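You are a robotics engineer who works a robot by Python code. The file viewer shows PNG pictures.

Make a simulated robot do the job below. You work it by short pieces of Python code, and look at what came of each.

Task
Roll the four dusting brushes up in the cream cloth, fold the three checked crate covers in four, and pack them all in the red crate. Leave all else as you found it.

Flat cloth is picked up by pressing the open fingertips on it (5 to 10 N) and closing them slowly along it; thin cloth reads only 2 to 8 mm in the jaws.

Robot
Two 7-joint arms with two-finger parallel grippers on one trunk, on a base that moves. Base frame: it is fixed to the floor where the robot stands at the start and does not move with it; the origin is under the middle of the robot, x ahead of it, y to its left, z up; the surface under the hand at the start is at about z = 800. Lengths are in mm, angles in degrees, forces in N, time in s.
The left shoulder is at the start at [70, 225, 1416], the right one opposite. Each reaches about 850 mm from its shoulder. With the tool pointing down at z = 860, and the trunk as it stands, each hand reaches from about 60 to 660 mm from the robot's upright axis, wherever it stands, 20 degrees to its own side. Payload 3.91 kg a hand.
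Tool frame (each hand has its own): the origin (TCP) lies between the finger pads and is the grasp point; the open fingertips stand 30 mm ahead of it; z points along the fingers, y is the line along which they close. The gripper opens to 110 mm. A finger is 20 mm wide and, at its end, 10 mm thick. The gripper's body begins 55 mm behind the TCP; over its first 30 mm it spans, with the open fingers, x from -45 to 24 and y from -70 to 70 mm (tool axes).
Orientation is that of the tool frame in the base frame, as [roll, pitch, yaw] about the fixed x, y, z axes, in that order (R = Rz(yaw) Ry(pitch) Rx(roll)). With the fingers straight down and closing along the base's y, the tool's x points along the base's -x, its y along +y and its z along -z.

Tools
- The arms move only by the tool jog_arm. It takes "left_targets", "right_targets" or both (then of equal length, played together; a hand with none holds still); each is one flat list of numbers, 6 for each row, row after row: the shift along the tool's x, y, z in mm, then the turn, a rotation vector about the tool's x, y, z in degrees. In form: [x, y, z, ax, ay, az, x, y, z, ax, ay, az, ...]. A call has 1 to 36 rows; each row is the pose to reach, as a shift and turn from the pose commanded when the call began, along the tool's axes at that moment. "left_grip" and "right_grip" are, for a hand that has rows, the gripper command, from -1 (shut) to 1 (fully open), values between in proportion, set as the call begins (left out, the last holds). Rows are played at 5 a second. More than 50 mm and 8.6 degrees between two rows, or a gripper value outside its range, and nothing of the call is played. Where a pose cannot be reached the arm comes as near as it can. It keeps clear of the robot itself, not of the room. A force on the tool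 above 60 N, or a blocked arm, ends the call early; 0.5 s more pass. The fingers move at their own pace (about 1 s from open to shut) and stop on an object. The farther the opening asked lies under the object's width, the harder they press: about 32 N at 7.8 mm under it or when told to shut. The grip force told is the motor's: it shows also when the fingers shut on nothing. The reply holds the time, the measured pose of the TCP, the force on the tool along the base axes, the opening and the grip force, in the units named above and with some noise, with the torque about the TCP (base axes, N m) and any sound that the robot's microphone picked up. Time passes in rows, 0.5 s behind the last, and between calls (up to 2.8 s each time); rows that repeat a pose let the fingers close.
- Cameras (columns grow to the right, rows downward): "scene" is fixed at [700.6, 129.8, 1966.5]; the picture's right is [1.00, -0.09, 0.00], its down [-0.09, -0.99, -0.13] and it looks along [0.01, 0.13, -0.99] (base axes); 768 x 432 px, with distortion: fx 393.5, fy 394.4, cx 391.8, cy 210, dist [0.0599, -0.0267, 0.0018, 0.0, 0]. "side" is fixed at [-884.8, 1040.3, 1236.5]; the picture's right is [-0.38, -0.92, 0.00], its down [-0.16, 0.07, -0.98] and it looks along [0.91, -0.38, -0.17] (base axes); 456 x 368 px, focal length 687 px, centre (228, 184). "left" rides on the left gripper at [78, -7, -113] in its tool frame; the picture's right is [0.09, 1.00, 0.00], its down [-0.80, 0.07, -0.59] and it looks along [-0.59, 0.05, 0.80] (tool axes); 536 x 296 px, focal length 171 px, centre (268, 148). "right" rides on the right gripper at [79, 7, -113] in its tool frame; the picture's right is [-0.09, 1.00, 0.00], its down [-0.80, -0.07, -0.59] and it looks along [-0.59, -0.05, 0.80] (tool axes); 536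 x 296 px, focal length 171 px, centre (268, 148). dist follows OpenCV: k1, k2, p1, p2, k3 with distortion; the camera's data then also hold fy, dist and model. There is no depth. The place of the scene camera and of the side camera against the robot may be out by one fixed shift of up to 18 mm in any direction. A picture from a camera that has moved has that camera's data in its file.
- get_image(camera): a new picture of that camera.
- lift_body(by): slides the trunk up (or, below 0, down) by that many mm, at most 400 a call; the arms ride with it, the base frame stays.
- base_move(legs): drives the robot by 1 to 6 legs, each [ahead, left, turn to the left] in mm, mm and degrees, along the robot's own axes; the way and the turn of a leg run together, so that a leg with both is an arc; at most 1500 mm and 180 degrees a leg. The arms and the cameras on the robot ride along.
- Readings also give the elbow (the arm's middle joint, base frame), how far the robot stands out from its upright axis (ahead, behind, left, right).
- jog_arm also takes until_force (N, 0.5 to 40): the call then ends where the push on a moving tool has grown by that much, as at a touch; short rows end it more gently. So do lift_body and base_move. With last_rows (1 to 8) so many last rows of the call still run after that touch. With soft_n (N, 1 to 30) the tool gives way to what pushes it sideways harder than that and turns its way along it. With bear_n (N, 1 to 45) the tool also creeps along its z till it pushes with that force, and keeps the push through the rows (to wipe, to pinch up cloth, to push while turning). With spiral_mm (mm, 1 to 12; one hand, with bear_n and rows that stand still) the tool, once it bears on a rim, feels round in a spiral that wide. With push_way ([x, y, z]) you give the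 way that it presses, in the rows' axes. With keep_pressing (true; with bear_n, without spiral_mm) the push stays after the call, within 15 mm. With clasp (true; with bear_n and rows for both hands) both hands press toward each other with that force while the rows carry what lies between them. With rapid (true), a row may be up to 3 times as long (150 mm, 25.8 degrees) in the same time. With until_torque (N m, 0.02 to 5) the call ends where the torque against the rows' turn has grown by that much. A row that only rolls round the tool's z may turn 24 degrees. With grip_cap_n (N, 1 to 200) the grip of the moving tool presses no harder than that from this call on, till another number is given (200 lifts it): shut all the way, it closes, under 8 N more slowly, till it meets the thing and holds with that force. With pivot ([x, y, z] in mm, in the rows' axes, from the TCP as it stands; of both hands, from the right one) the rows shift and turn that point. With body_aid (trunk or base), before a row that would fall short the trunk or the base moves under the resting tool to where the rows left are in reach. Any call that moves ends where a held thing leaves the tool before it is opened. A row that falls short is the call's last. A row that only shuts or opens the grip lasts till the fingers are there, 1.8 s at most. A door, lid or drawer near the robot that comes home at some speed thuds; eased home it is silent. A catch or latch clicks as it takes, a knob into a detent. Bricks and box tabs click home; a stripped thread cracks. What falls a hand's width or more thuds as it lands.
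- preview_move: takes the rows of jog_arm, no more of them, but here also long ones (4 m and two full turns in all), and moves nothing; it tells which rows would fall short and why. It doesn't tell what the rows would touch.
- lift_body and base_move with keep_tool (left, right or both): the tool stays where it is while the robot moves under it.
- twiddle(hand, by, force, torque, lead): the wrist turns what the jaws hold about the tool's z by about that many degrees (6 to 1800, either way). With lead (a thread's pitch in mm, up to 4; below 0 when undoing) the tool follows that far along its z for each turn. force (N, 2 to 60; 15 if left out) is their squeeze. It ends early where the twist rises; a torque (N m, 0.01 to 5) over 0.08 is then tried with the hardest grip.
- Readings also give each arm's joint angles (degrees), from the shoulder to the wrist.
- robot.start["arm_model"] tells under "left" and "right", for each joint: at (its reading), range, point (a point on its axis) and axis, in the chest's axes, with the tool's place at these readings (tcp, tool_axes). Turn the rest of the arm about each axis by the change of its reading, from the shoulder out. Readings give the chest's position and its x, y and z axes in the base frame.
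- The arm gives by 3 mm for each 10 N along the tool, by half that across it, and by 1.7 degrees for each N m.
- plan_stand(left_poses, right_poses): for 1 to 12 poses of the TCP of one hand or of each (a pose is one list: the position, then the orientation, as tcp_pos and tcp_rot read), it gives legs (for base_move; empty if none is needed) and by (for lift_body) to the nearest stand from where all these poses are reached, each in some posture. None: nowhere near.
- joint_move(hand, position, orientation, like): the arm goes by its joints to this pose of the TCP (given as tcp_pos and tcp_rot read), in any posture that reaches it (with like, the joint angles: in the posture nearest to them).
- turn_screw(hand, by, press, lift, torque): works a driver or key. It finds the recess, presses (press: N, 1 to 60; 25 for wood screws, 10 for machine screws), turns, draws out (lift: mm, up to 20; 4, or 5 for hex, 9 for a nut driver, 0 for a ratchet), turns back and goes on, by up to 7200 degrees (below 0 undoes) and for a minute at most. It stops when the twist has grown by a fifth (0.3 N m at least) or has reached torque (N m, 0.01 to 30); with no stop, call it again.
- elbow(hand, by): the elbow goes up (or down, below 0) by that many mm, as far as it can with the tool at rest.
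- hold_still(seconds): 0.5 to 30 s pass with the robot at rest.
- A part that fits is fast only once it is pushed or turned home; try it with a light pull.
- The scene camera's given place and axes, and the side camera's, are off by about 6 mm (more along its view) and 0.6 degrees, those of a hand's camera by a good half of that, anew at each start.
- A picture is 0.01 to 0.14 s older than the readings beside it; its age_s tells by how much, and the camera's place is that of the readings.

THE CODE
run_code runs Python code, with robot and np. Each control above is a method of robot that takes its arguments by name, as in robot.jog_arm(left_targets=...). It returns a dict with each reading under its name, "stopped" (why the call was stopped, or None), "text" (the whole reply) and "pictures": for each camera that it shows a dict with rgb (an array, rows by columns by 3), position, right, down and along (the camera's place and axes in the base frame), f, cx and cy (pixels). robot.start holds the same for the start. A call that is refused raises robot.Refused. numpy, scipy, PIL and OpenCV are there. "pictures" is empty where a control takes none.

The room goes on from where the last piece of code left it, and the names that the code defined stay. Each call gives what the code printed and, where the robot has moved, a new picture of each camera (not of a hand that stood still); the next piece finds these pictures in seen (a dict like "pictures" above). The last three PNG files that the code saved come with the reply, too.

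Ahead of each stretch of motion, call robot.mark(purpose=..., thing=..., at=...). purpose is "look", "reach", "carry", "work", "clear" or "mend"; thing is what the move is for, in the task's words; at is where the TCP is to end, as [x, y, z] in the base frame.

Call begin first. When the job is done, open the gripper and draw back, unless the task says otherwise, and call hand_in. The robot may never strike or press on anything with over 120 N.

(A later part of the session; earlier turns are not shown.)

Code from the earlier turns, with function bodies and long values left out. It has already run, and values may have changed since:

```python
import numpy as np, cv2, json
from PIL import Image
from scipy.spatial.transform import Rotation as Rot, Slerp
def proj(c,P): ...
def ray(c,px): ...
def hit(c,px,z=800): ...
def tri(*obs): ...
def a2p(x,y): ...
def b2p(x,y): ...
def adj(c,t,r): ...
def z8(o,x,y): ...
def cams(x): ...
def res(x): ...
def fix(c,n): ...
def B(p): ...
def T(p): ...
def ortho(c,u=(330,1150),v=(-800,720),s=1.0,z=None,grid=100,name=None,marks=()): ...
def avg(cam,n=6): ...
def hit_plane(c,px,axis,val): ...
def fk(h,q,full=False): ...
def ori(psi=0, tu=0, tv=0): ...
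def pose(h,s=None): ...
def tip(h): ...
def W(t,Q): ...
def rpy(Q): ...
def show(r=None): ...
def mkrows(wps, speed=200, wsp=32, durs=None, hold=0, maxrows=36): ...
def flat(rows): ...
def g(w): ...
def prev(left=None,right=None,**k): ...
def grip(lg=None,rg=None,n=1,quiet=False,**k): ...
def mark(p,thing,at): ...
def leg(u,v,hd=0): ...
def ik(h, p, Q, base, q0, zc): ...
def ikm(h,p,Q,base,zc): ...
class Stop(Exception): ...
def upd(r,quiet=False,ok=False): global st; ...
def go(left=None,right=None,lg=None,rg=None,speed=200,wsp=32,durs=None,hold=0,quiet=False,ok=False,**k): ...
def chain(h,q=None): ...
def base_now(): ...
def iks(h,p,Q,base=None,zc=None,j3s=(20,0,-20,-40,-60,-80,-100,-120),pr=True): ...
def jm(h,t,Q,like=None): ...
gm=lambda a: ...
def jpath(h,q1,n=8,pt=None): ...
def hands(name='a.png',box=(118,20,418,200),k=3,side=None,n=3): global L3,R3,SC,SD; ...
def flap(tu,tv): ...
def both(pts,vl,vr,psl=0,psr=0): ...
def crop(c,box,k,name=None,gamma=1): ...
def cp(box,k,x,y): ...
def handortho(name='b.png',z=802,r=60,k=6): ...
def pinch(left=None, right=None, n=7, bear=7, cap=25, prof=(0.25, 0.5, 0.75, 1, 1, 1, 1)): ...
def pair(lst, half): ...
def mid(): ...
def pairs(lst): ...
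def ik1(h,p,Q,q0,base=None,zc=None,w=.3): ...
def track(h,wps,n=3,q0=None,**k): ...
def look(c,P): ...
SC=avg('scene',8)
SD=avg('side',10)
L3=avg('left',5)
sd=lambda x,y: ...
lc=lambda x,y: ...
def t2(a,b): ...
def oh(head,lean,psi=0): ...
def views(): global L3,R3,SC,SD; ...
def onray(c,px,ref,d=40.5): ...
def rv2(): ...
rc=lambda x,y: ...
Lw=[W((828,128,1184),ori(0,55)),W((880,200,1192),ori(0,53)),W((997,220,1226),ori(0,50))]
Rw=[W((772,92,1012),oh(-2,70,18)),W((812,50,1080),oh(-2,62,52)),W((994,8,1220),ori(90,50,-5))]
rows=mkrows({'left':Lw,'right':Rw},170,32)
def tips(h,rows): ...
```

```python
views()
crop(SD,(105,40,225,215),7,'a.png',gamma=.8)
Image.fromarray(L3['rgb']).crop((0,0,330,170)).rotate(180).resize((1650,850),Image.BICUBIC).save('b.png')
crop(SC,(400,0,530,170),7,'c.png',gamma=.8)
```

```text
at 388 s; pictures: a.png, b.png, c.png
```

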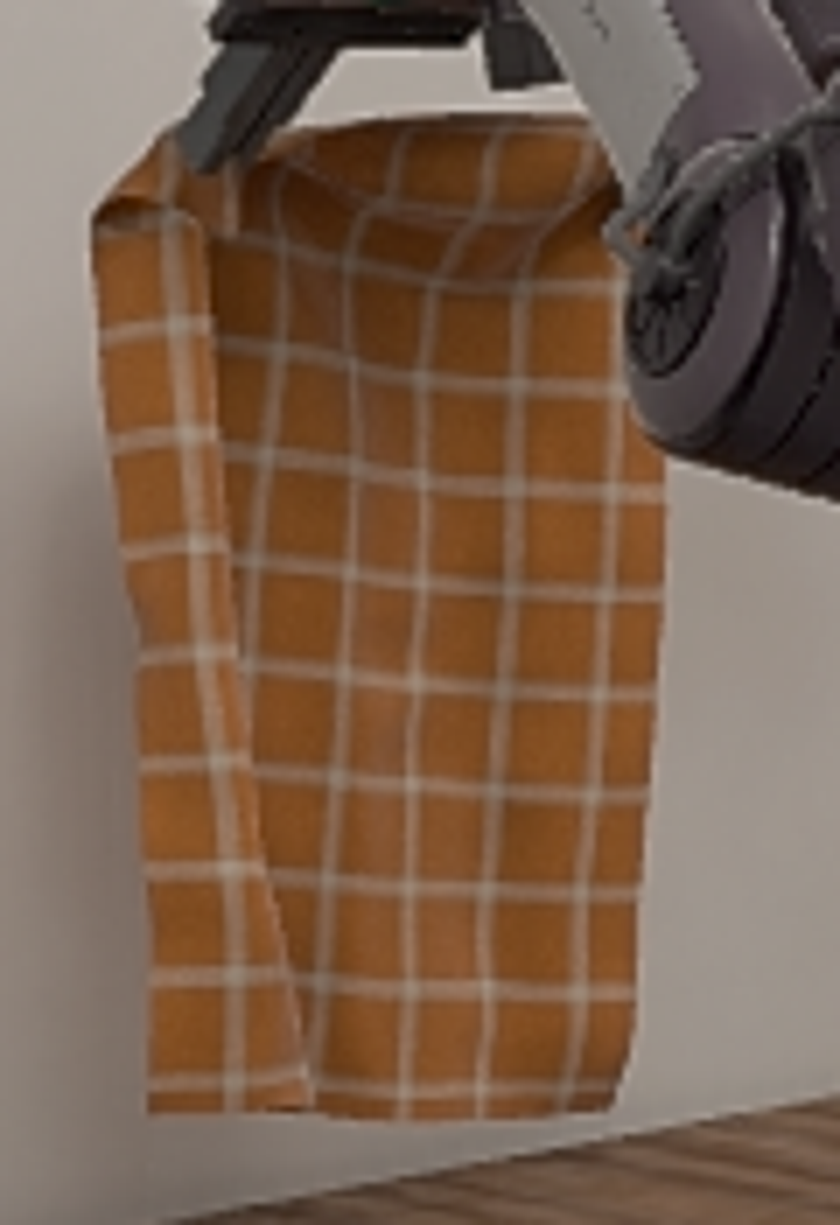

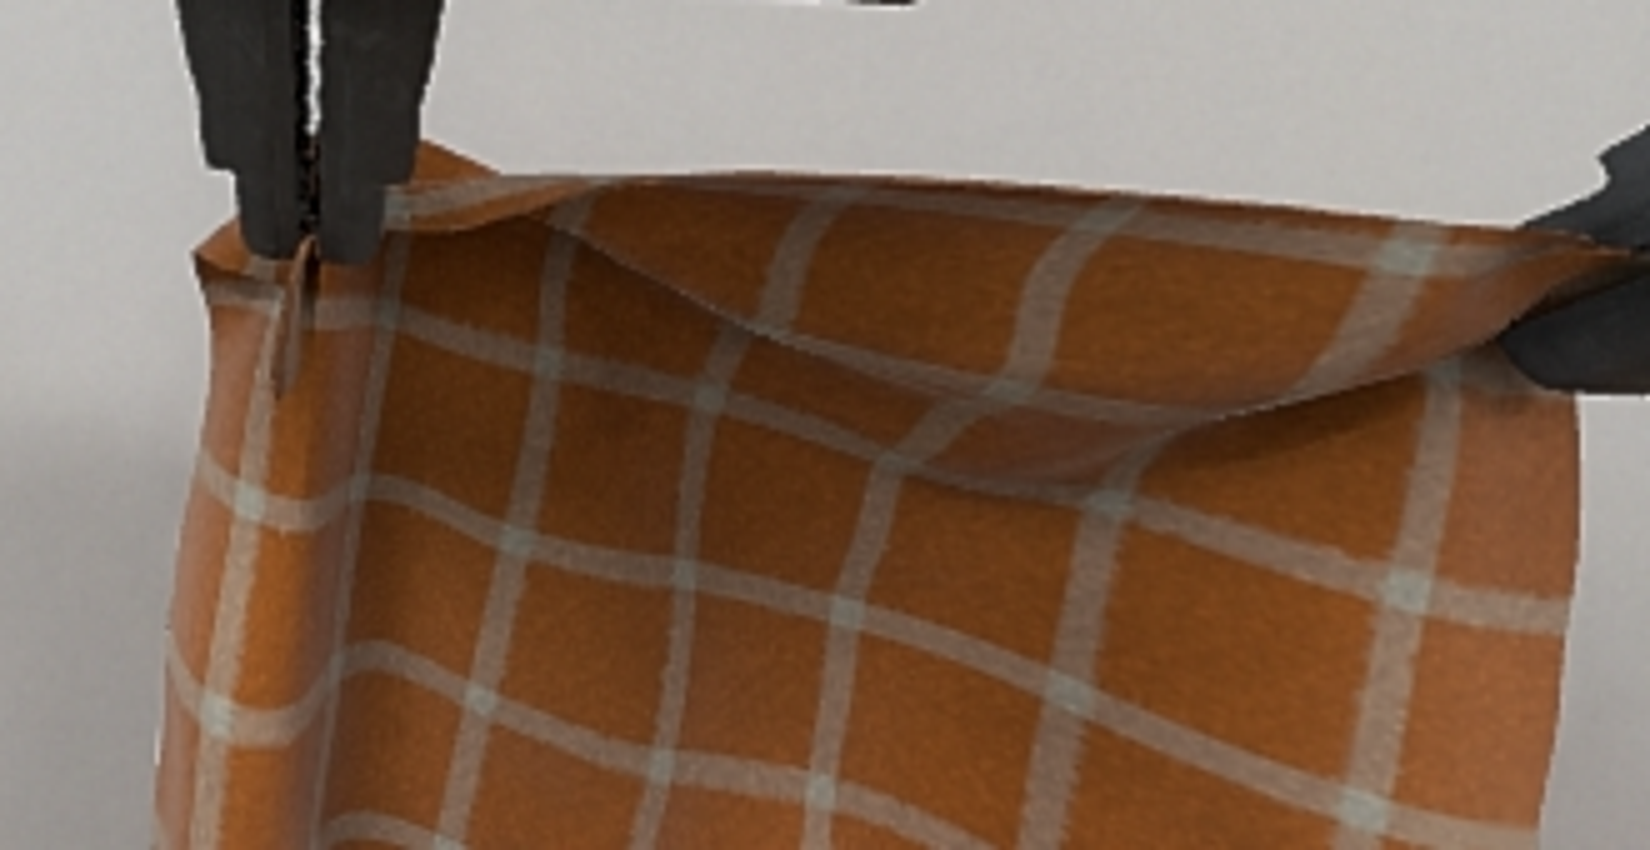

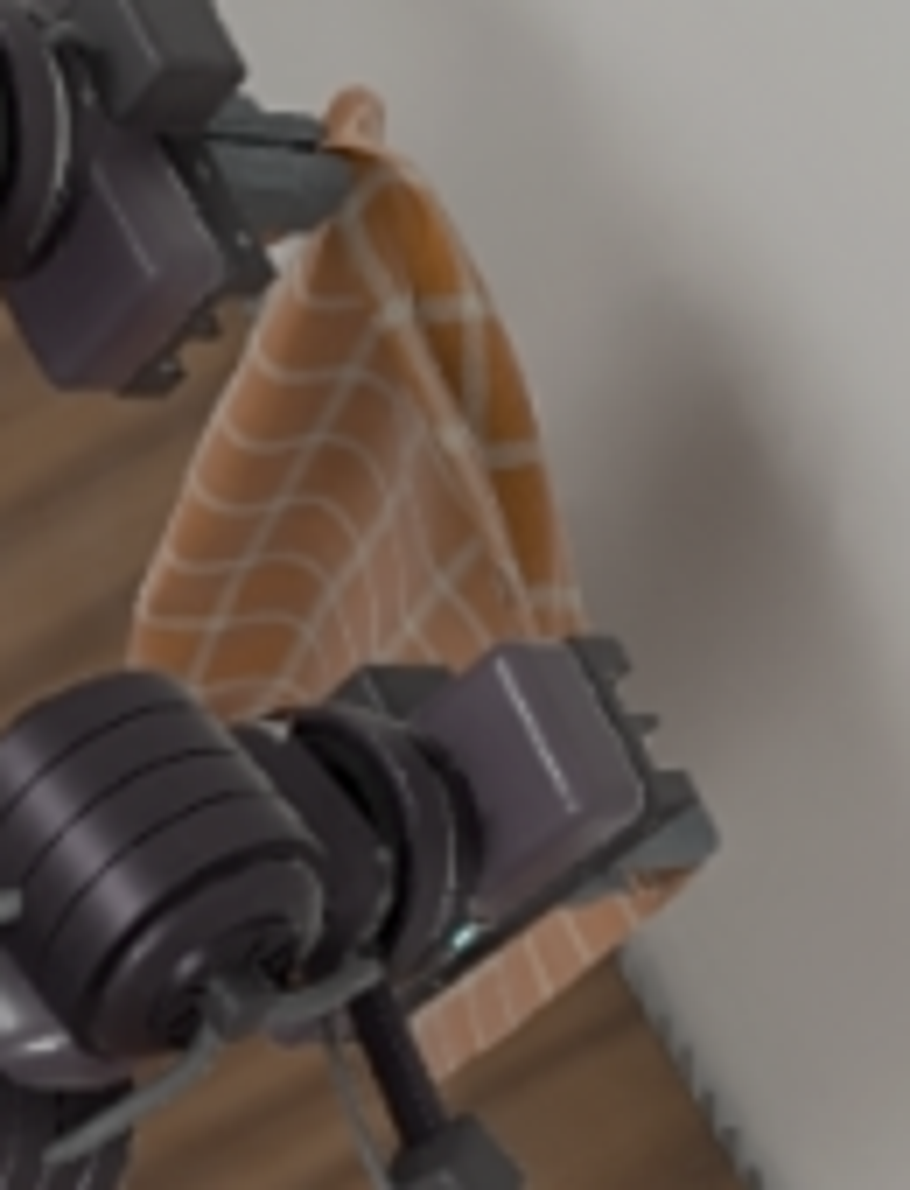

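```python
Lw=[W((987,224,1162),ori(0,48)),W((922,224,1110),ori(0,46)),W((747,224,965),ori(0,34)),W((617,224,855),ori(0,19)),W((554,224,815),ori(0,9))]
Rw=[W((986,3,1156),ori(90,48,-7)),W((922,3,1104),ori(90,47,-8)),W((750,3,960),ori(90,42,-8)),W((622,3,851),ori(90,35,-8)),W((560,3,814),ori(90,32,-8))]
track('left',Lw,1);track('right',Rw,1);print(prev(left=Lw,right=Rw)['text'])
def lowpts(p,Q,w):
    # corners of the gripper body, table frame
    return np.array([p+Q@np.array([x,y,z]) for x in (-45,24) for y in (-70,70) for z in (-55,-85)])
print(lowpts(*Rw[-1],0).round())
```

```text
l [ 37   2 -22  84   7 -72  15] 0.0 [ 518.  342. 1160.]
l [ 25   7 -26  96  10 -73  16] 0.0 [ 464.  368. 1125.]
l [  0  20 -37 112  20 -72  22] 0.0 [ 337.  432. 1104.]
l [-16  21 -37 110  18 -70  24] 0.0 [ 260.  434. 1111.]
l [-22  17 -33 108  14 -72  23] 0.0 [ 227.  415. 1114.]
r [ 40   7 -33  82  18 -75 -74] 0.0 [ 534. -134. 1172.]
r [ 32  15 -42  94  25 -77 -70] 0.0 [ 495. -174. 1147.]
r [ 20  32 -70 108  50 -73 -64] 0.0 [ 426. -253. 1142.]
r [ 10  33 -83 103  61 -65 -61] 0.0 [ 376. -256. 1129.]
r [  5  32 -87 100  64 -61 -59] 0.0 [ 352. -253. 1124.]
17 rows: every row is in reach
every row is in reach
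[[578.  59. 917.]
 [562.  64. 942.]
 [459.  59. 843.]
 [444.  64. 868.]
 [573.  -9. 925.]
 [557.  -5. 951.]
 [454.  -9. 851.]
 [439.  -5. 876.]]
at 388 s; pictures: scene, side
```

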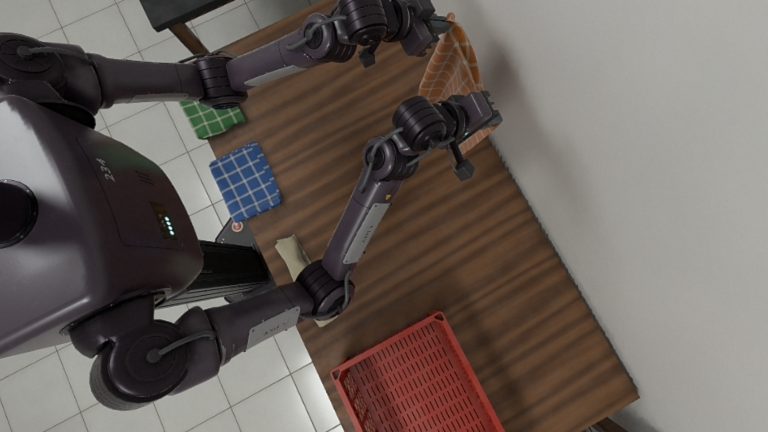

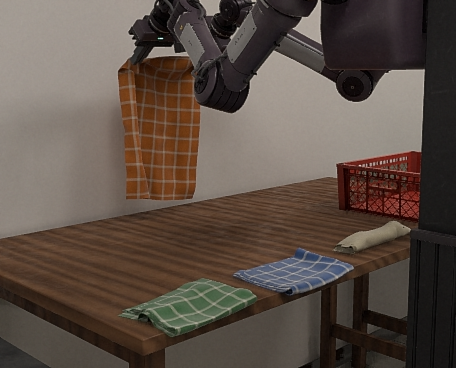

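```python
Rw=[W((986,3,1156),ori(90,48,-7)),W((922,3,1104),ori(90,47,-7)),W((750,3,960),ori(90,41,-6)),W((622,3,851),ori(90,32,-5)),W((560,3,815),ori(90,27,-5))]
print(lowpts(*Rw[-1],0)[:,2].min())
mark('work','orange checked crate cover',(557,113,815))
go(left=Lw,right=Rw,speed=200)
hands('h.png',box=(68,0,468,220),k=2,side=(130,140,400,300))
ortho(SC,(450,1050),(-120,380),1.8,name='o.png')
```

```text
855.1734878305791
left tip [552.8 219.9 816.2] z [ 15   0 -99] x [-99  -1 -15] w 2.2 gf 31.4 F [ 1.2 -0.3 -1.2] q [-22  18 -36 108  16 -73  24] elb [ 233.  422. 1114.]
right tip [559.8   2.7 814.6] z [ 45  -9 -89] x [  -4 -100    8] w 2.2 gf 32.1 F [ 2.1  2.2 -0.2] q [ -2  36 -76 106  49 -62 -55] elb [ 328. -265. 1132.]
t 391.6 base [254.7 115.2] 0.5 chest z 1387.7 stopped None
["left joints allow a turn about the tool's z of: [350.0, -90.0]", "right joints allow a turn about the tool's z of: [180.0, -280.0]", 'stops so far: 4']
at 392 s; pictures: scene, right, left, side, h.png, o.png
```

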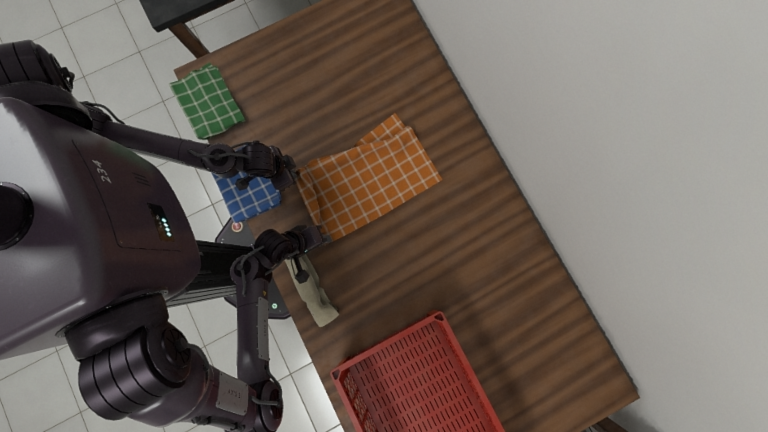

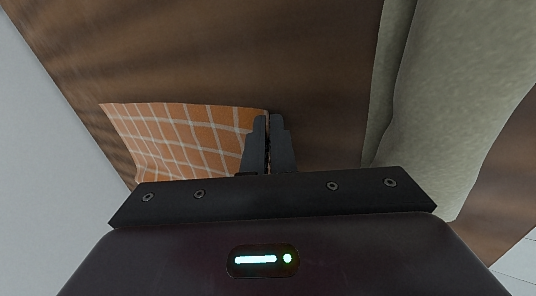

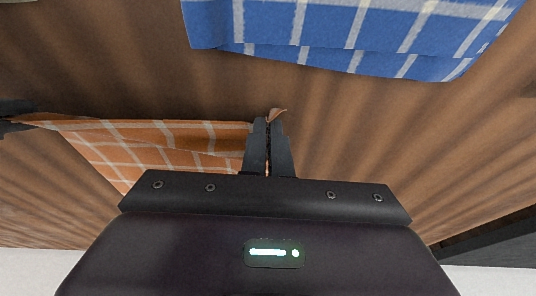

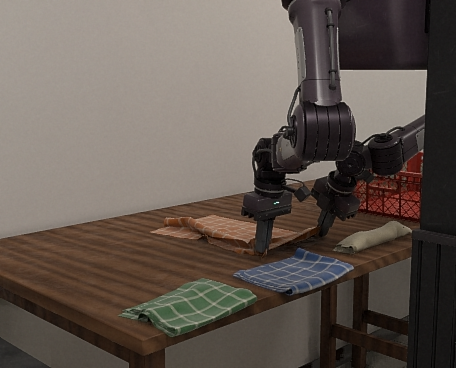

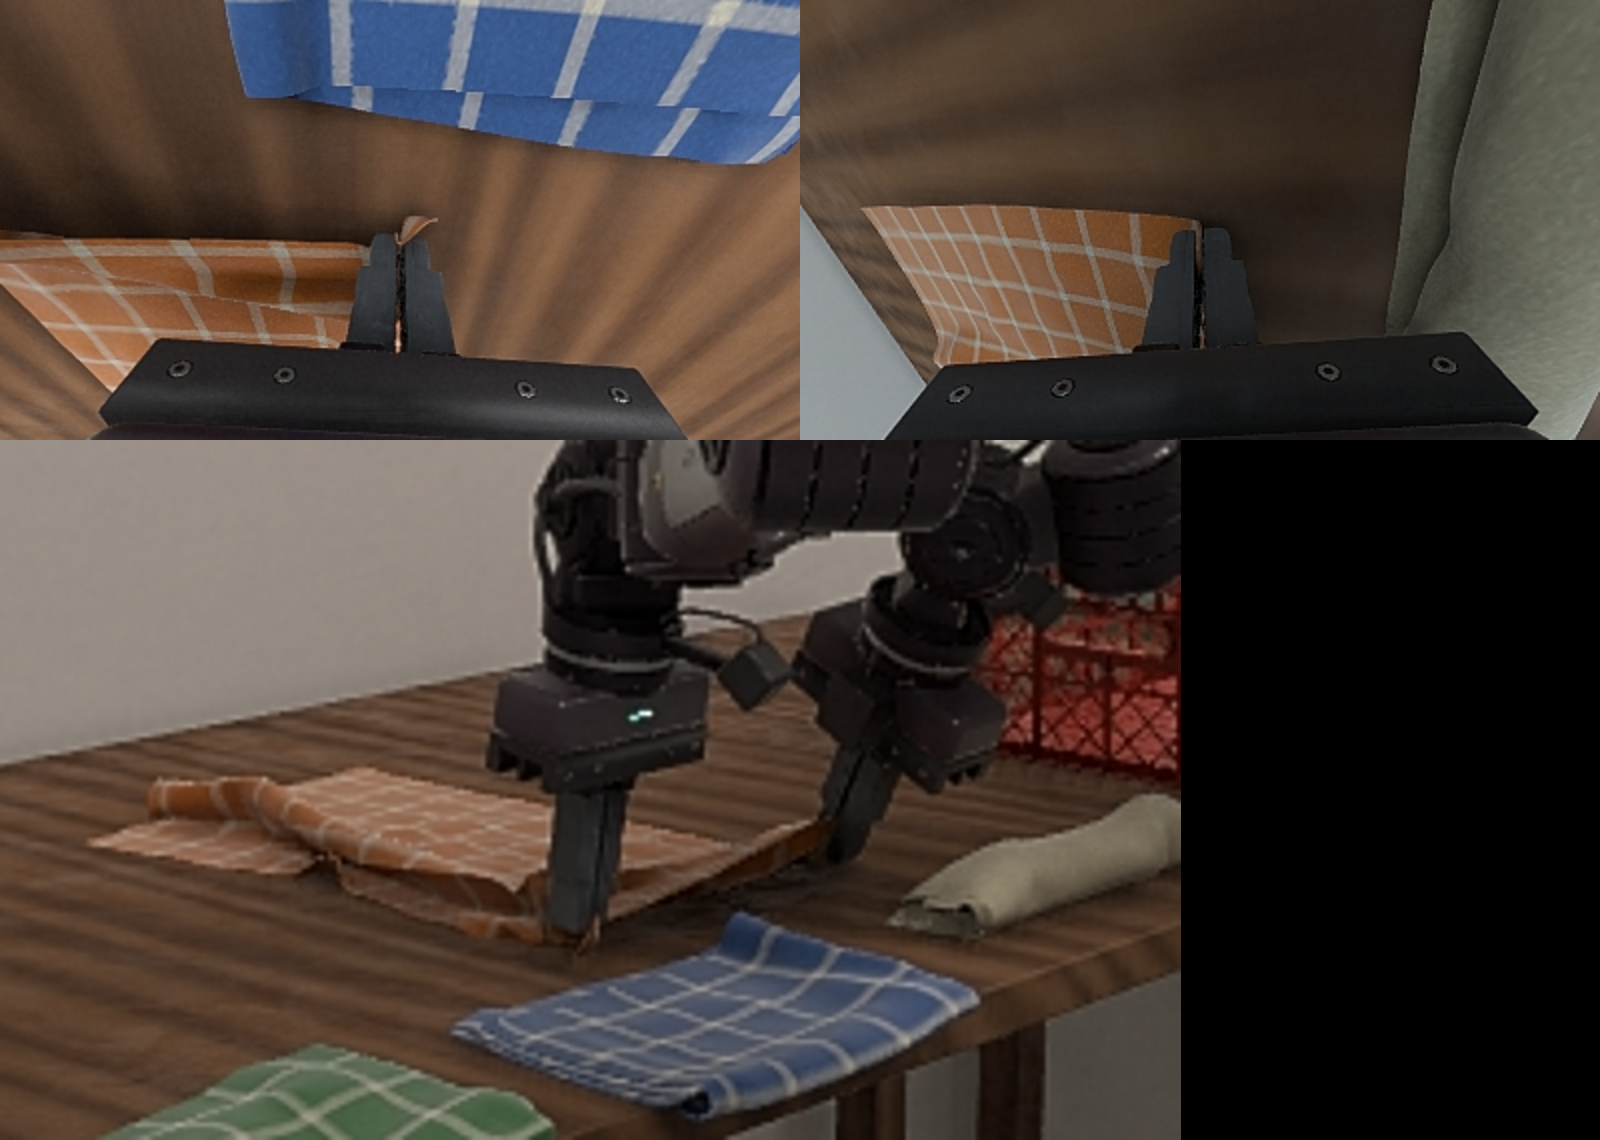

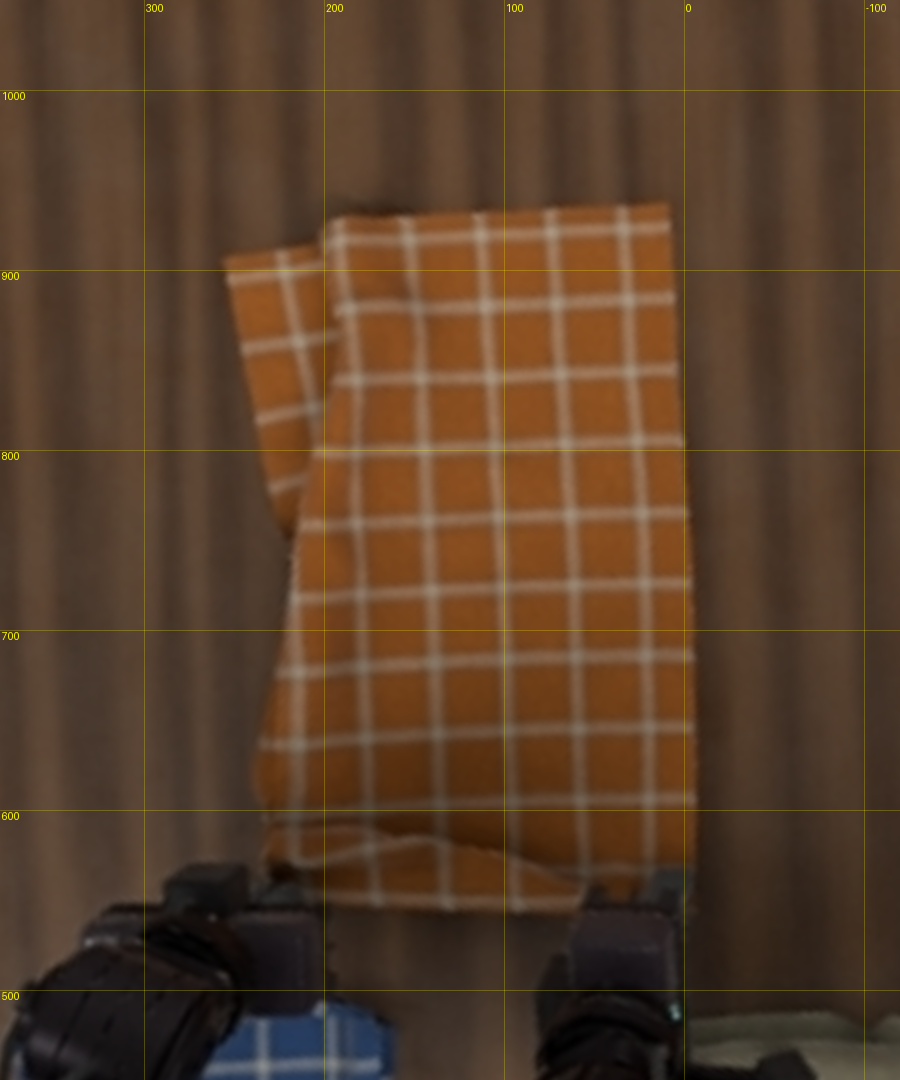

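```python
views()
crop(SD,(140,200,290,270),11,'a.png',gamma=.8)
ortho(SC,(500,960),(100,320),3.0,name='o.png',grid=50)
Image.fromarray(L3['rgb']).crop((150,70,330,190)).rotate(180).resize((1440,960),Image.BICUBIC).save('b.png')
```

```text
at 392 s; pictures: a.png, o.png, b.png
```

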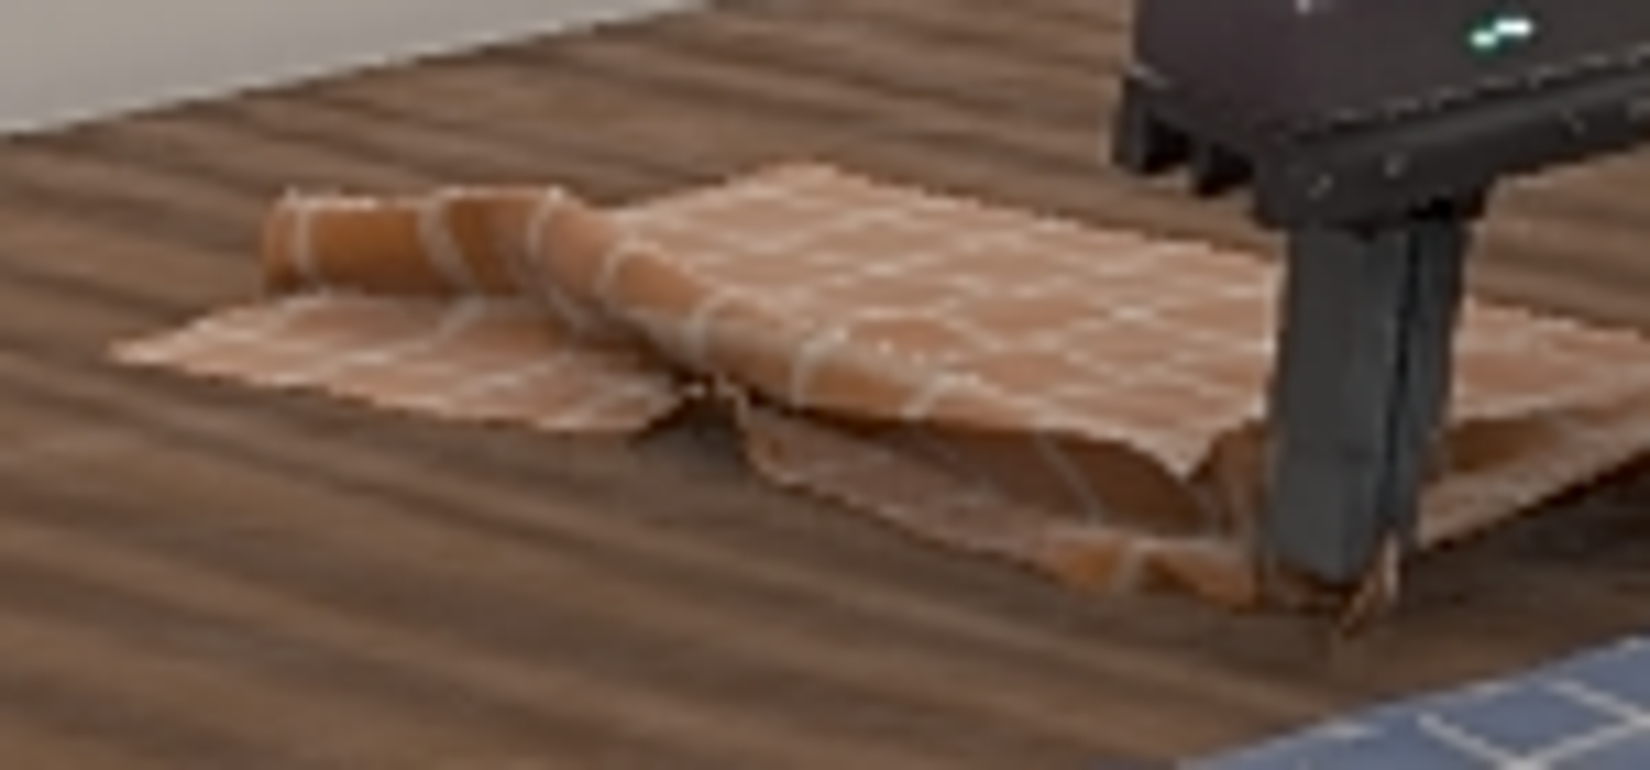

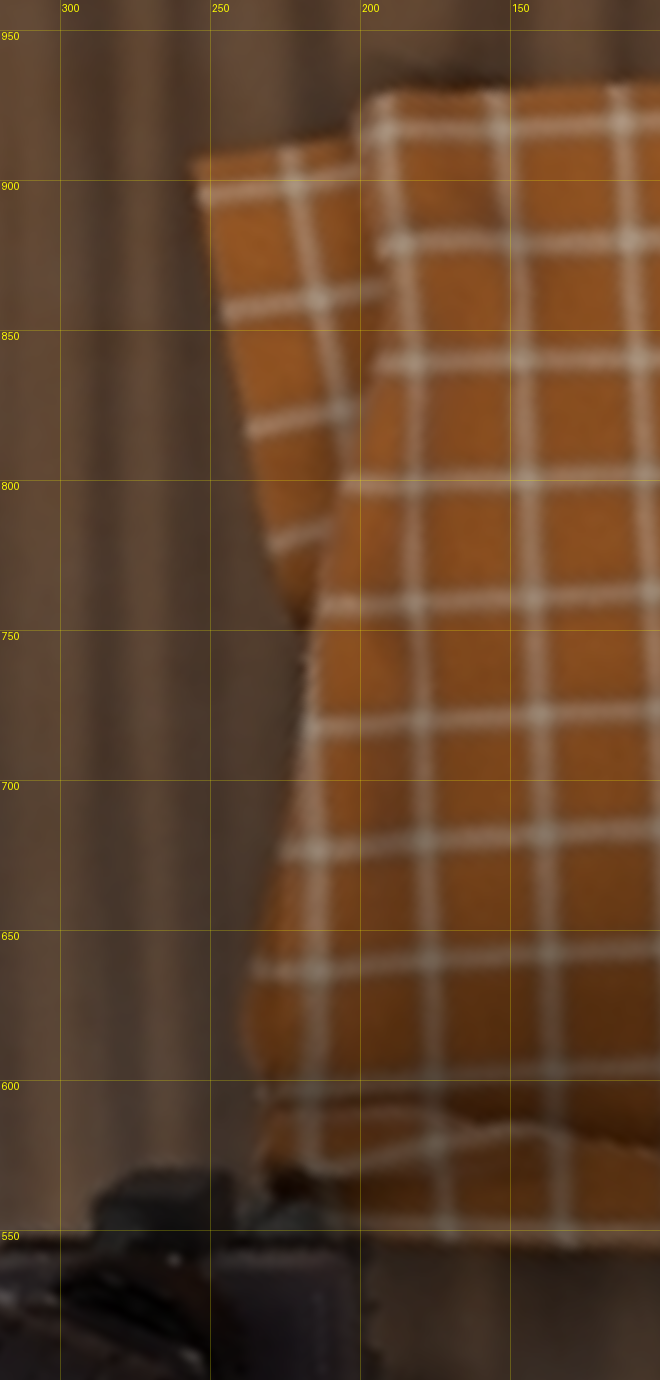

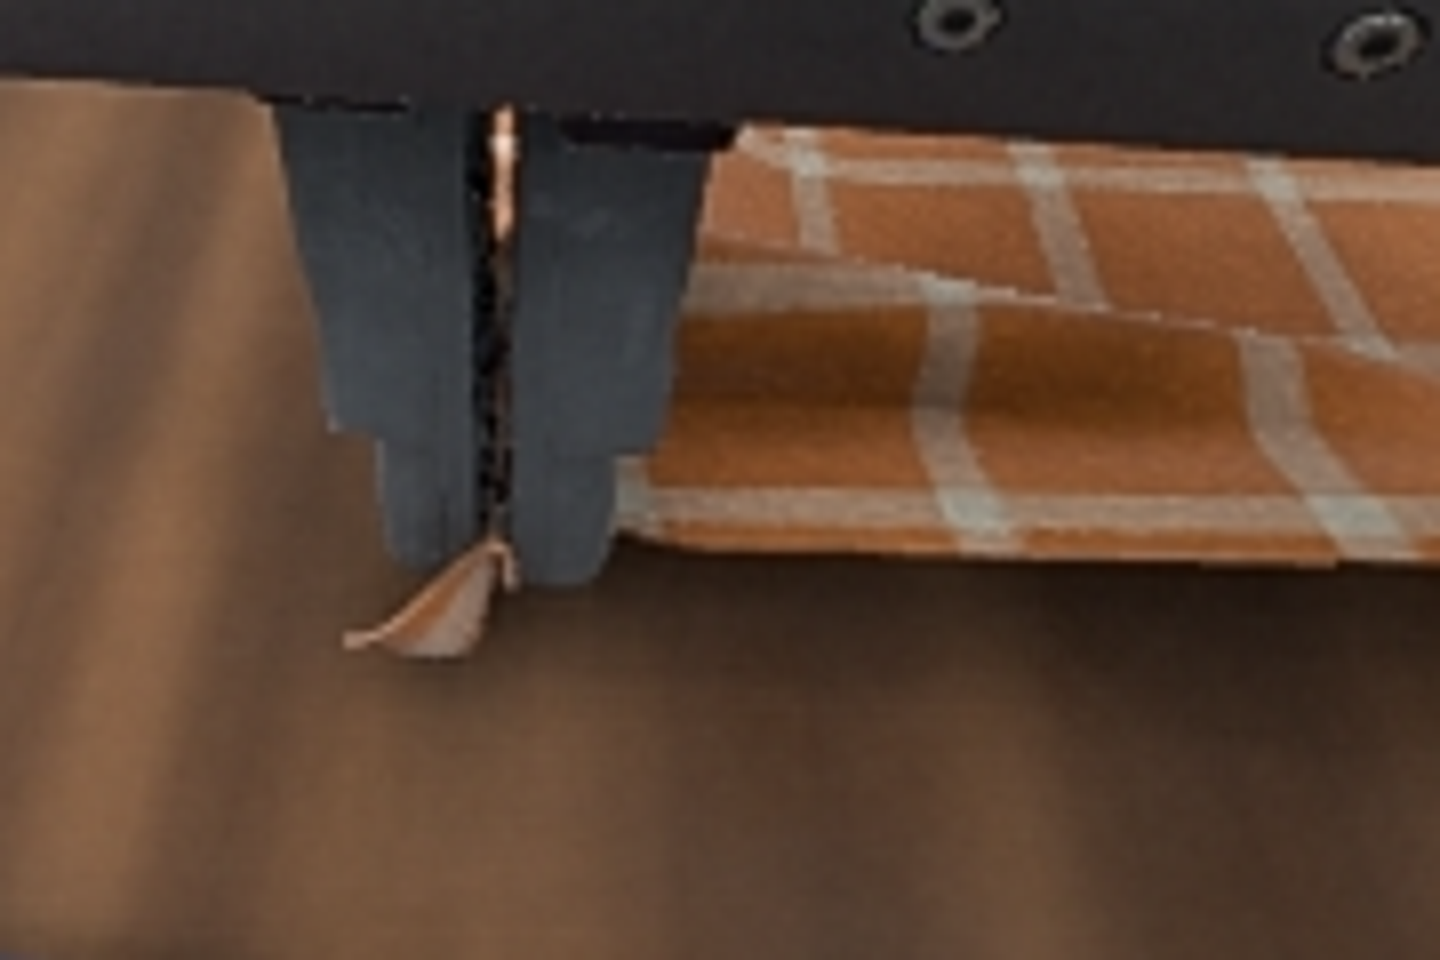

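```python
mark('clear','orange checked crate cover',(550,120,830))
go(left=[W((550,236,813),ori(0,8))],right=[W((552,1,816),ori(90,29,-5))],lg=48,rg=48,durs=[.8],hold=1,quiet=True)
mark('reach','orange checked crate cover',(720,120,890))
go(left=[W((552,243,862),ori(-10,8)),W((640,262,900),ori(-50,6)),W((735,262,880),ori(-90,4))],
   right=[W((535,-2,862),ori(90,25,-3)),W((630,-5,900),ori(90,14)),W((730,5,880),ori(90,4))],speed=160,lg=46,rg=46)
hands('h.png',box=(68,0,468,220),k=2,side=(130,140,400,300))
ortho(SC,(450,1050),(-120,380),1.8,name='o.png')
```

```text
left tip [734.8 262.8 880.5] z [   7    0 -100] x [  0 100   0] w 47.7 gf 0.0 F [ 1.5 -1.4 -0.9] q [  5  -1  -6  90 -33 -91 -51] elb [ 373.  338. 1091.]
right tip [729.2   5.7 878.7] z [   7   -1 -100] x [   0 -100    1] w 45.1 gf 0.0 F [-0.6  1.2 -0.3] q [  4   1 -19  91   7 -91 -77] elb [ 368. -104. 1090.]
t 396.9 base [254.7 115.2] 0.5 chest z 1387.7 stopped None
["left joints allow a turn about the tool's z of: [170.0, -320.0]", "right joints allow a turn about the tool's z of: [320.0, -170.0]", 'stops so far: 4']
at 397 s; pictures: scene, right, left, side, h.png, o.png
```

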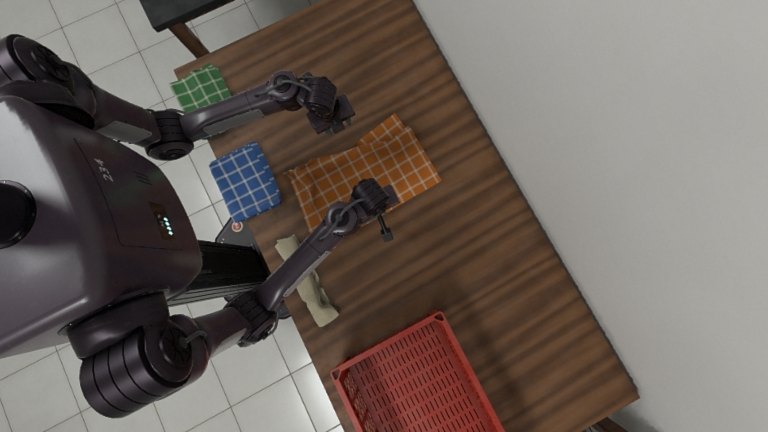

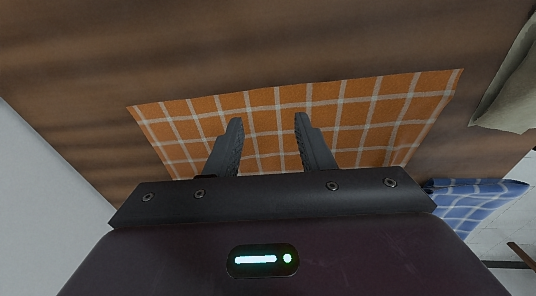

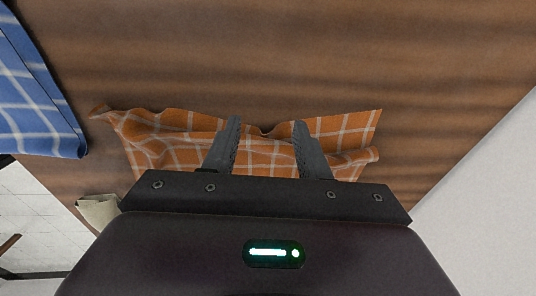

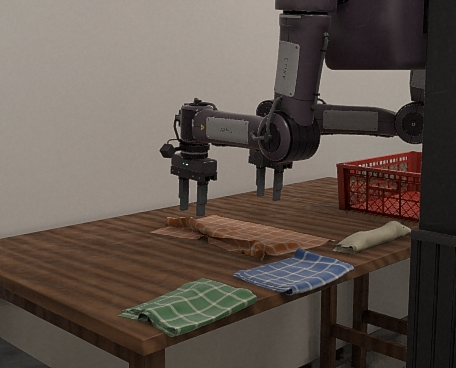

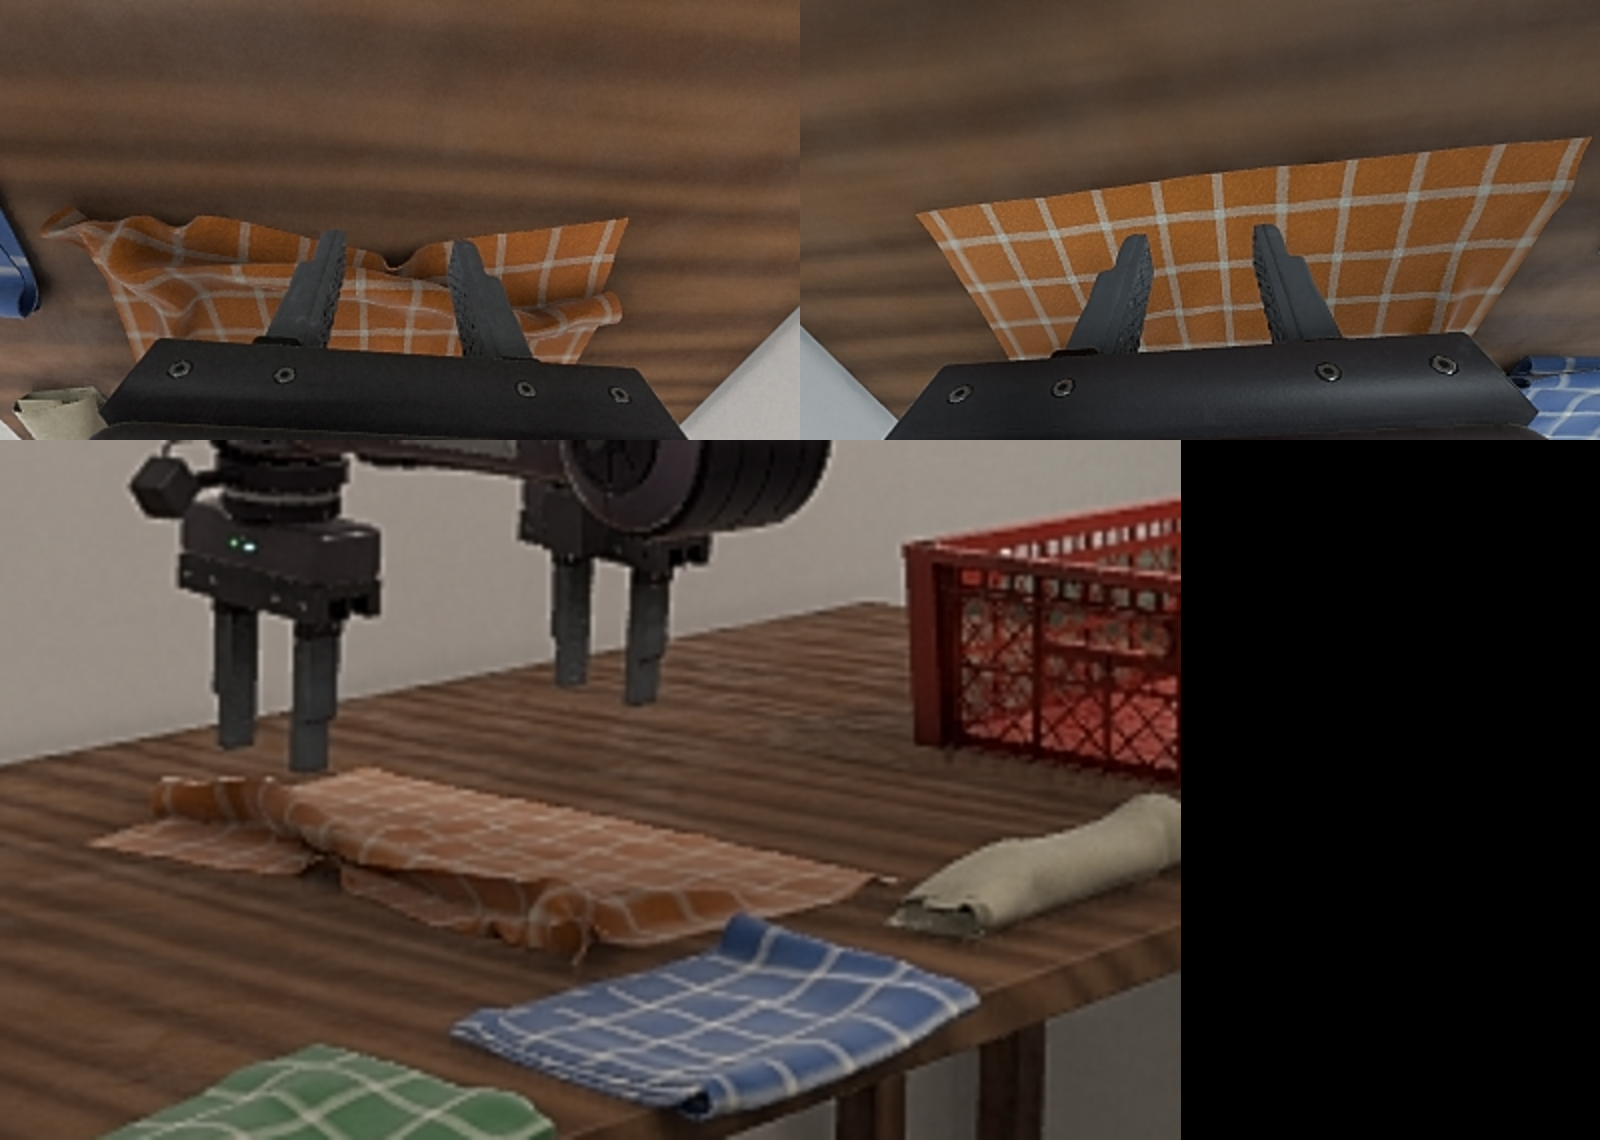

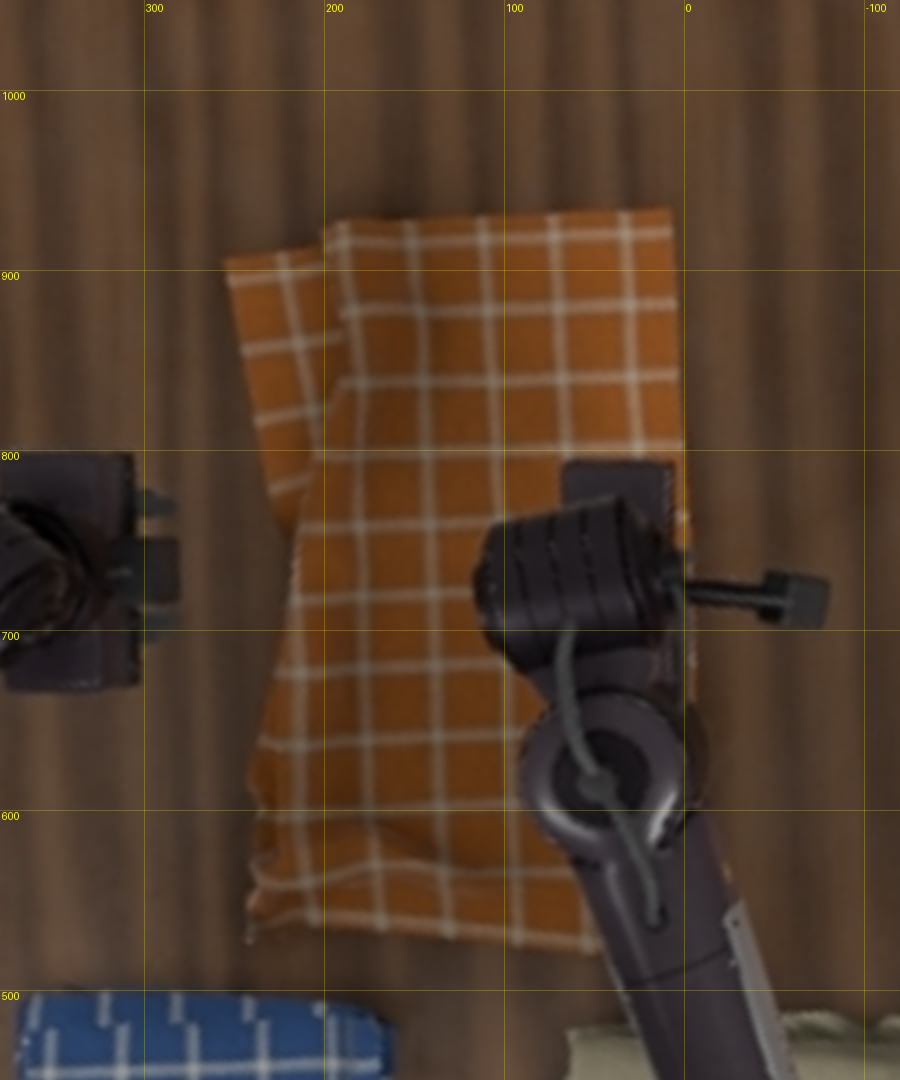

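```python
views()
Image.fromarray(L3['rgb']).crop((80,90,390,185)).resize((1860,570),Image.BICUBIC).save('b.png')
ortho(L3,(500,940),(130,290),3.2,z=802,name='o.png',grid=20).rotate(-90,expand=True).save('o.png')
crop(SD,(140,200,290,270),11,'a.png',gamma=.8)
```

```text
at 397 s; pictures: b.png, o.png, a.png
```

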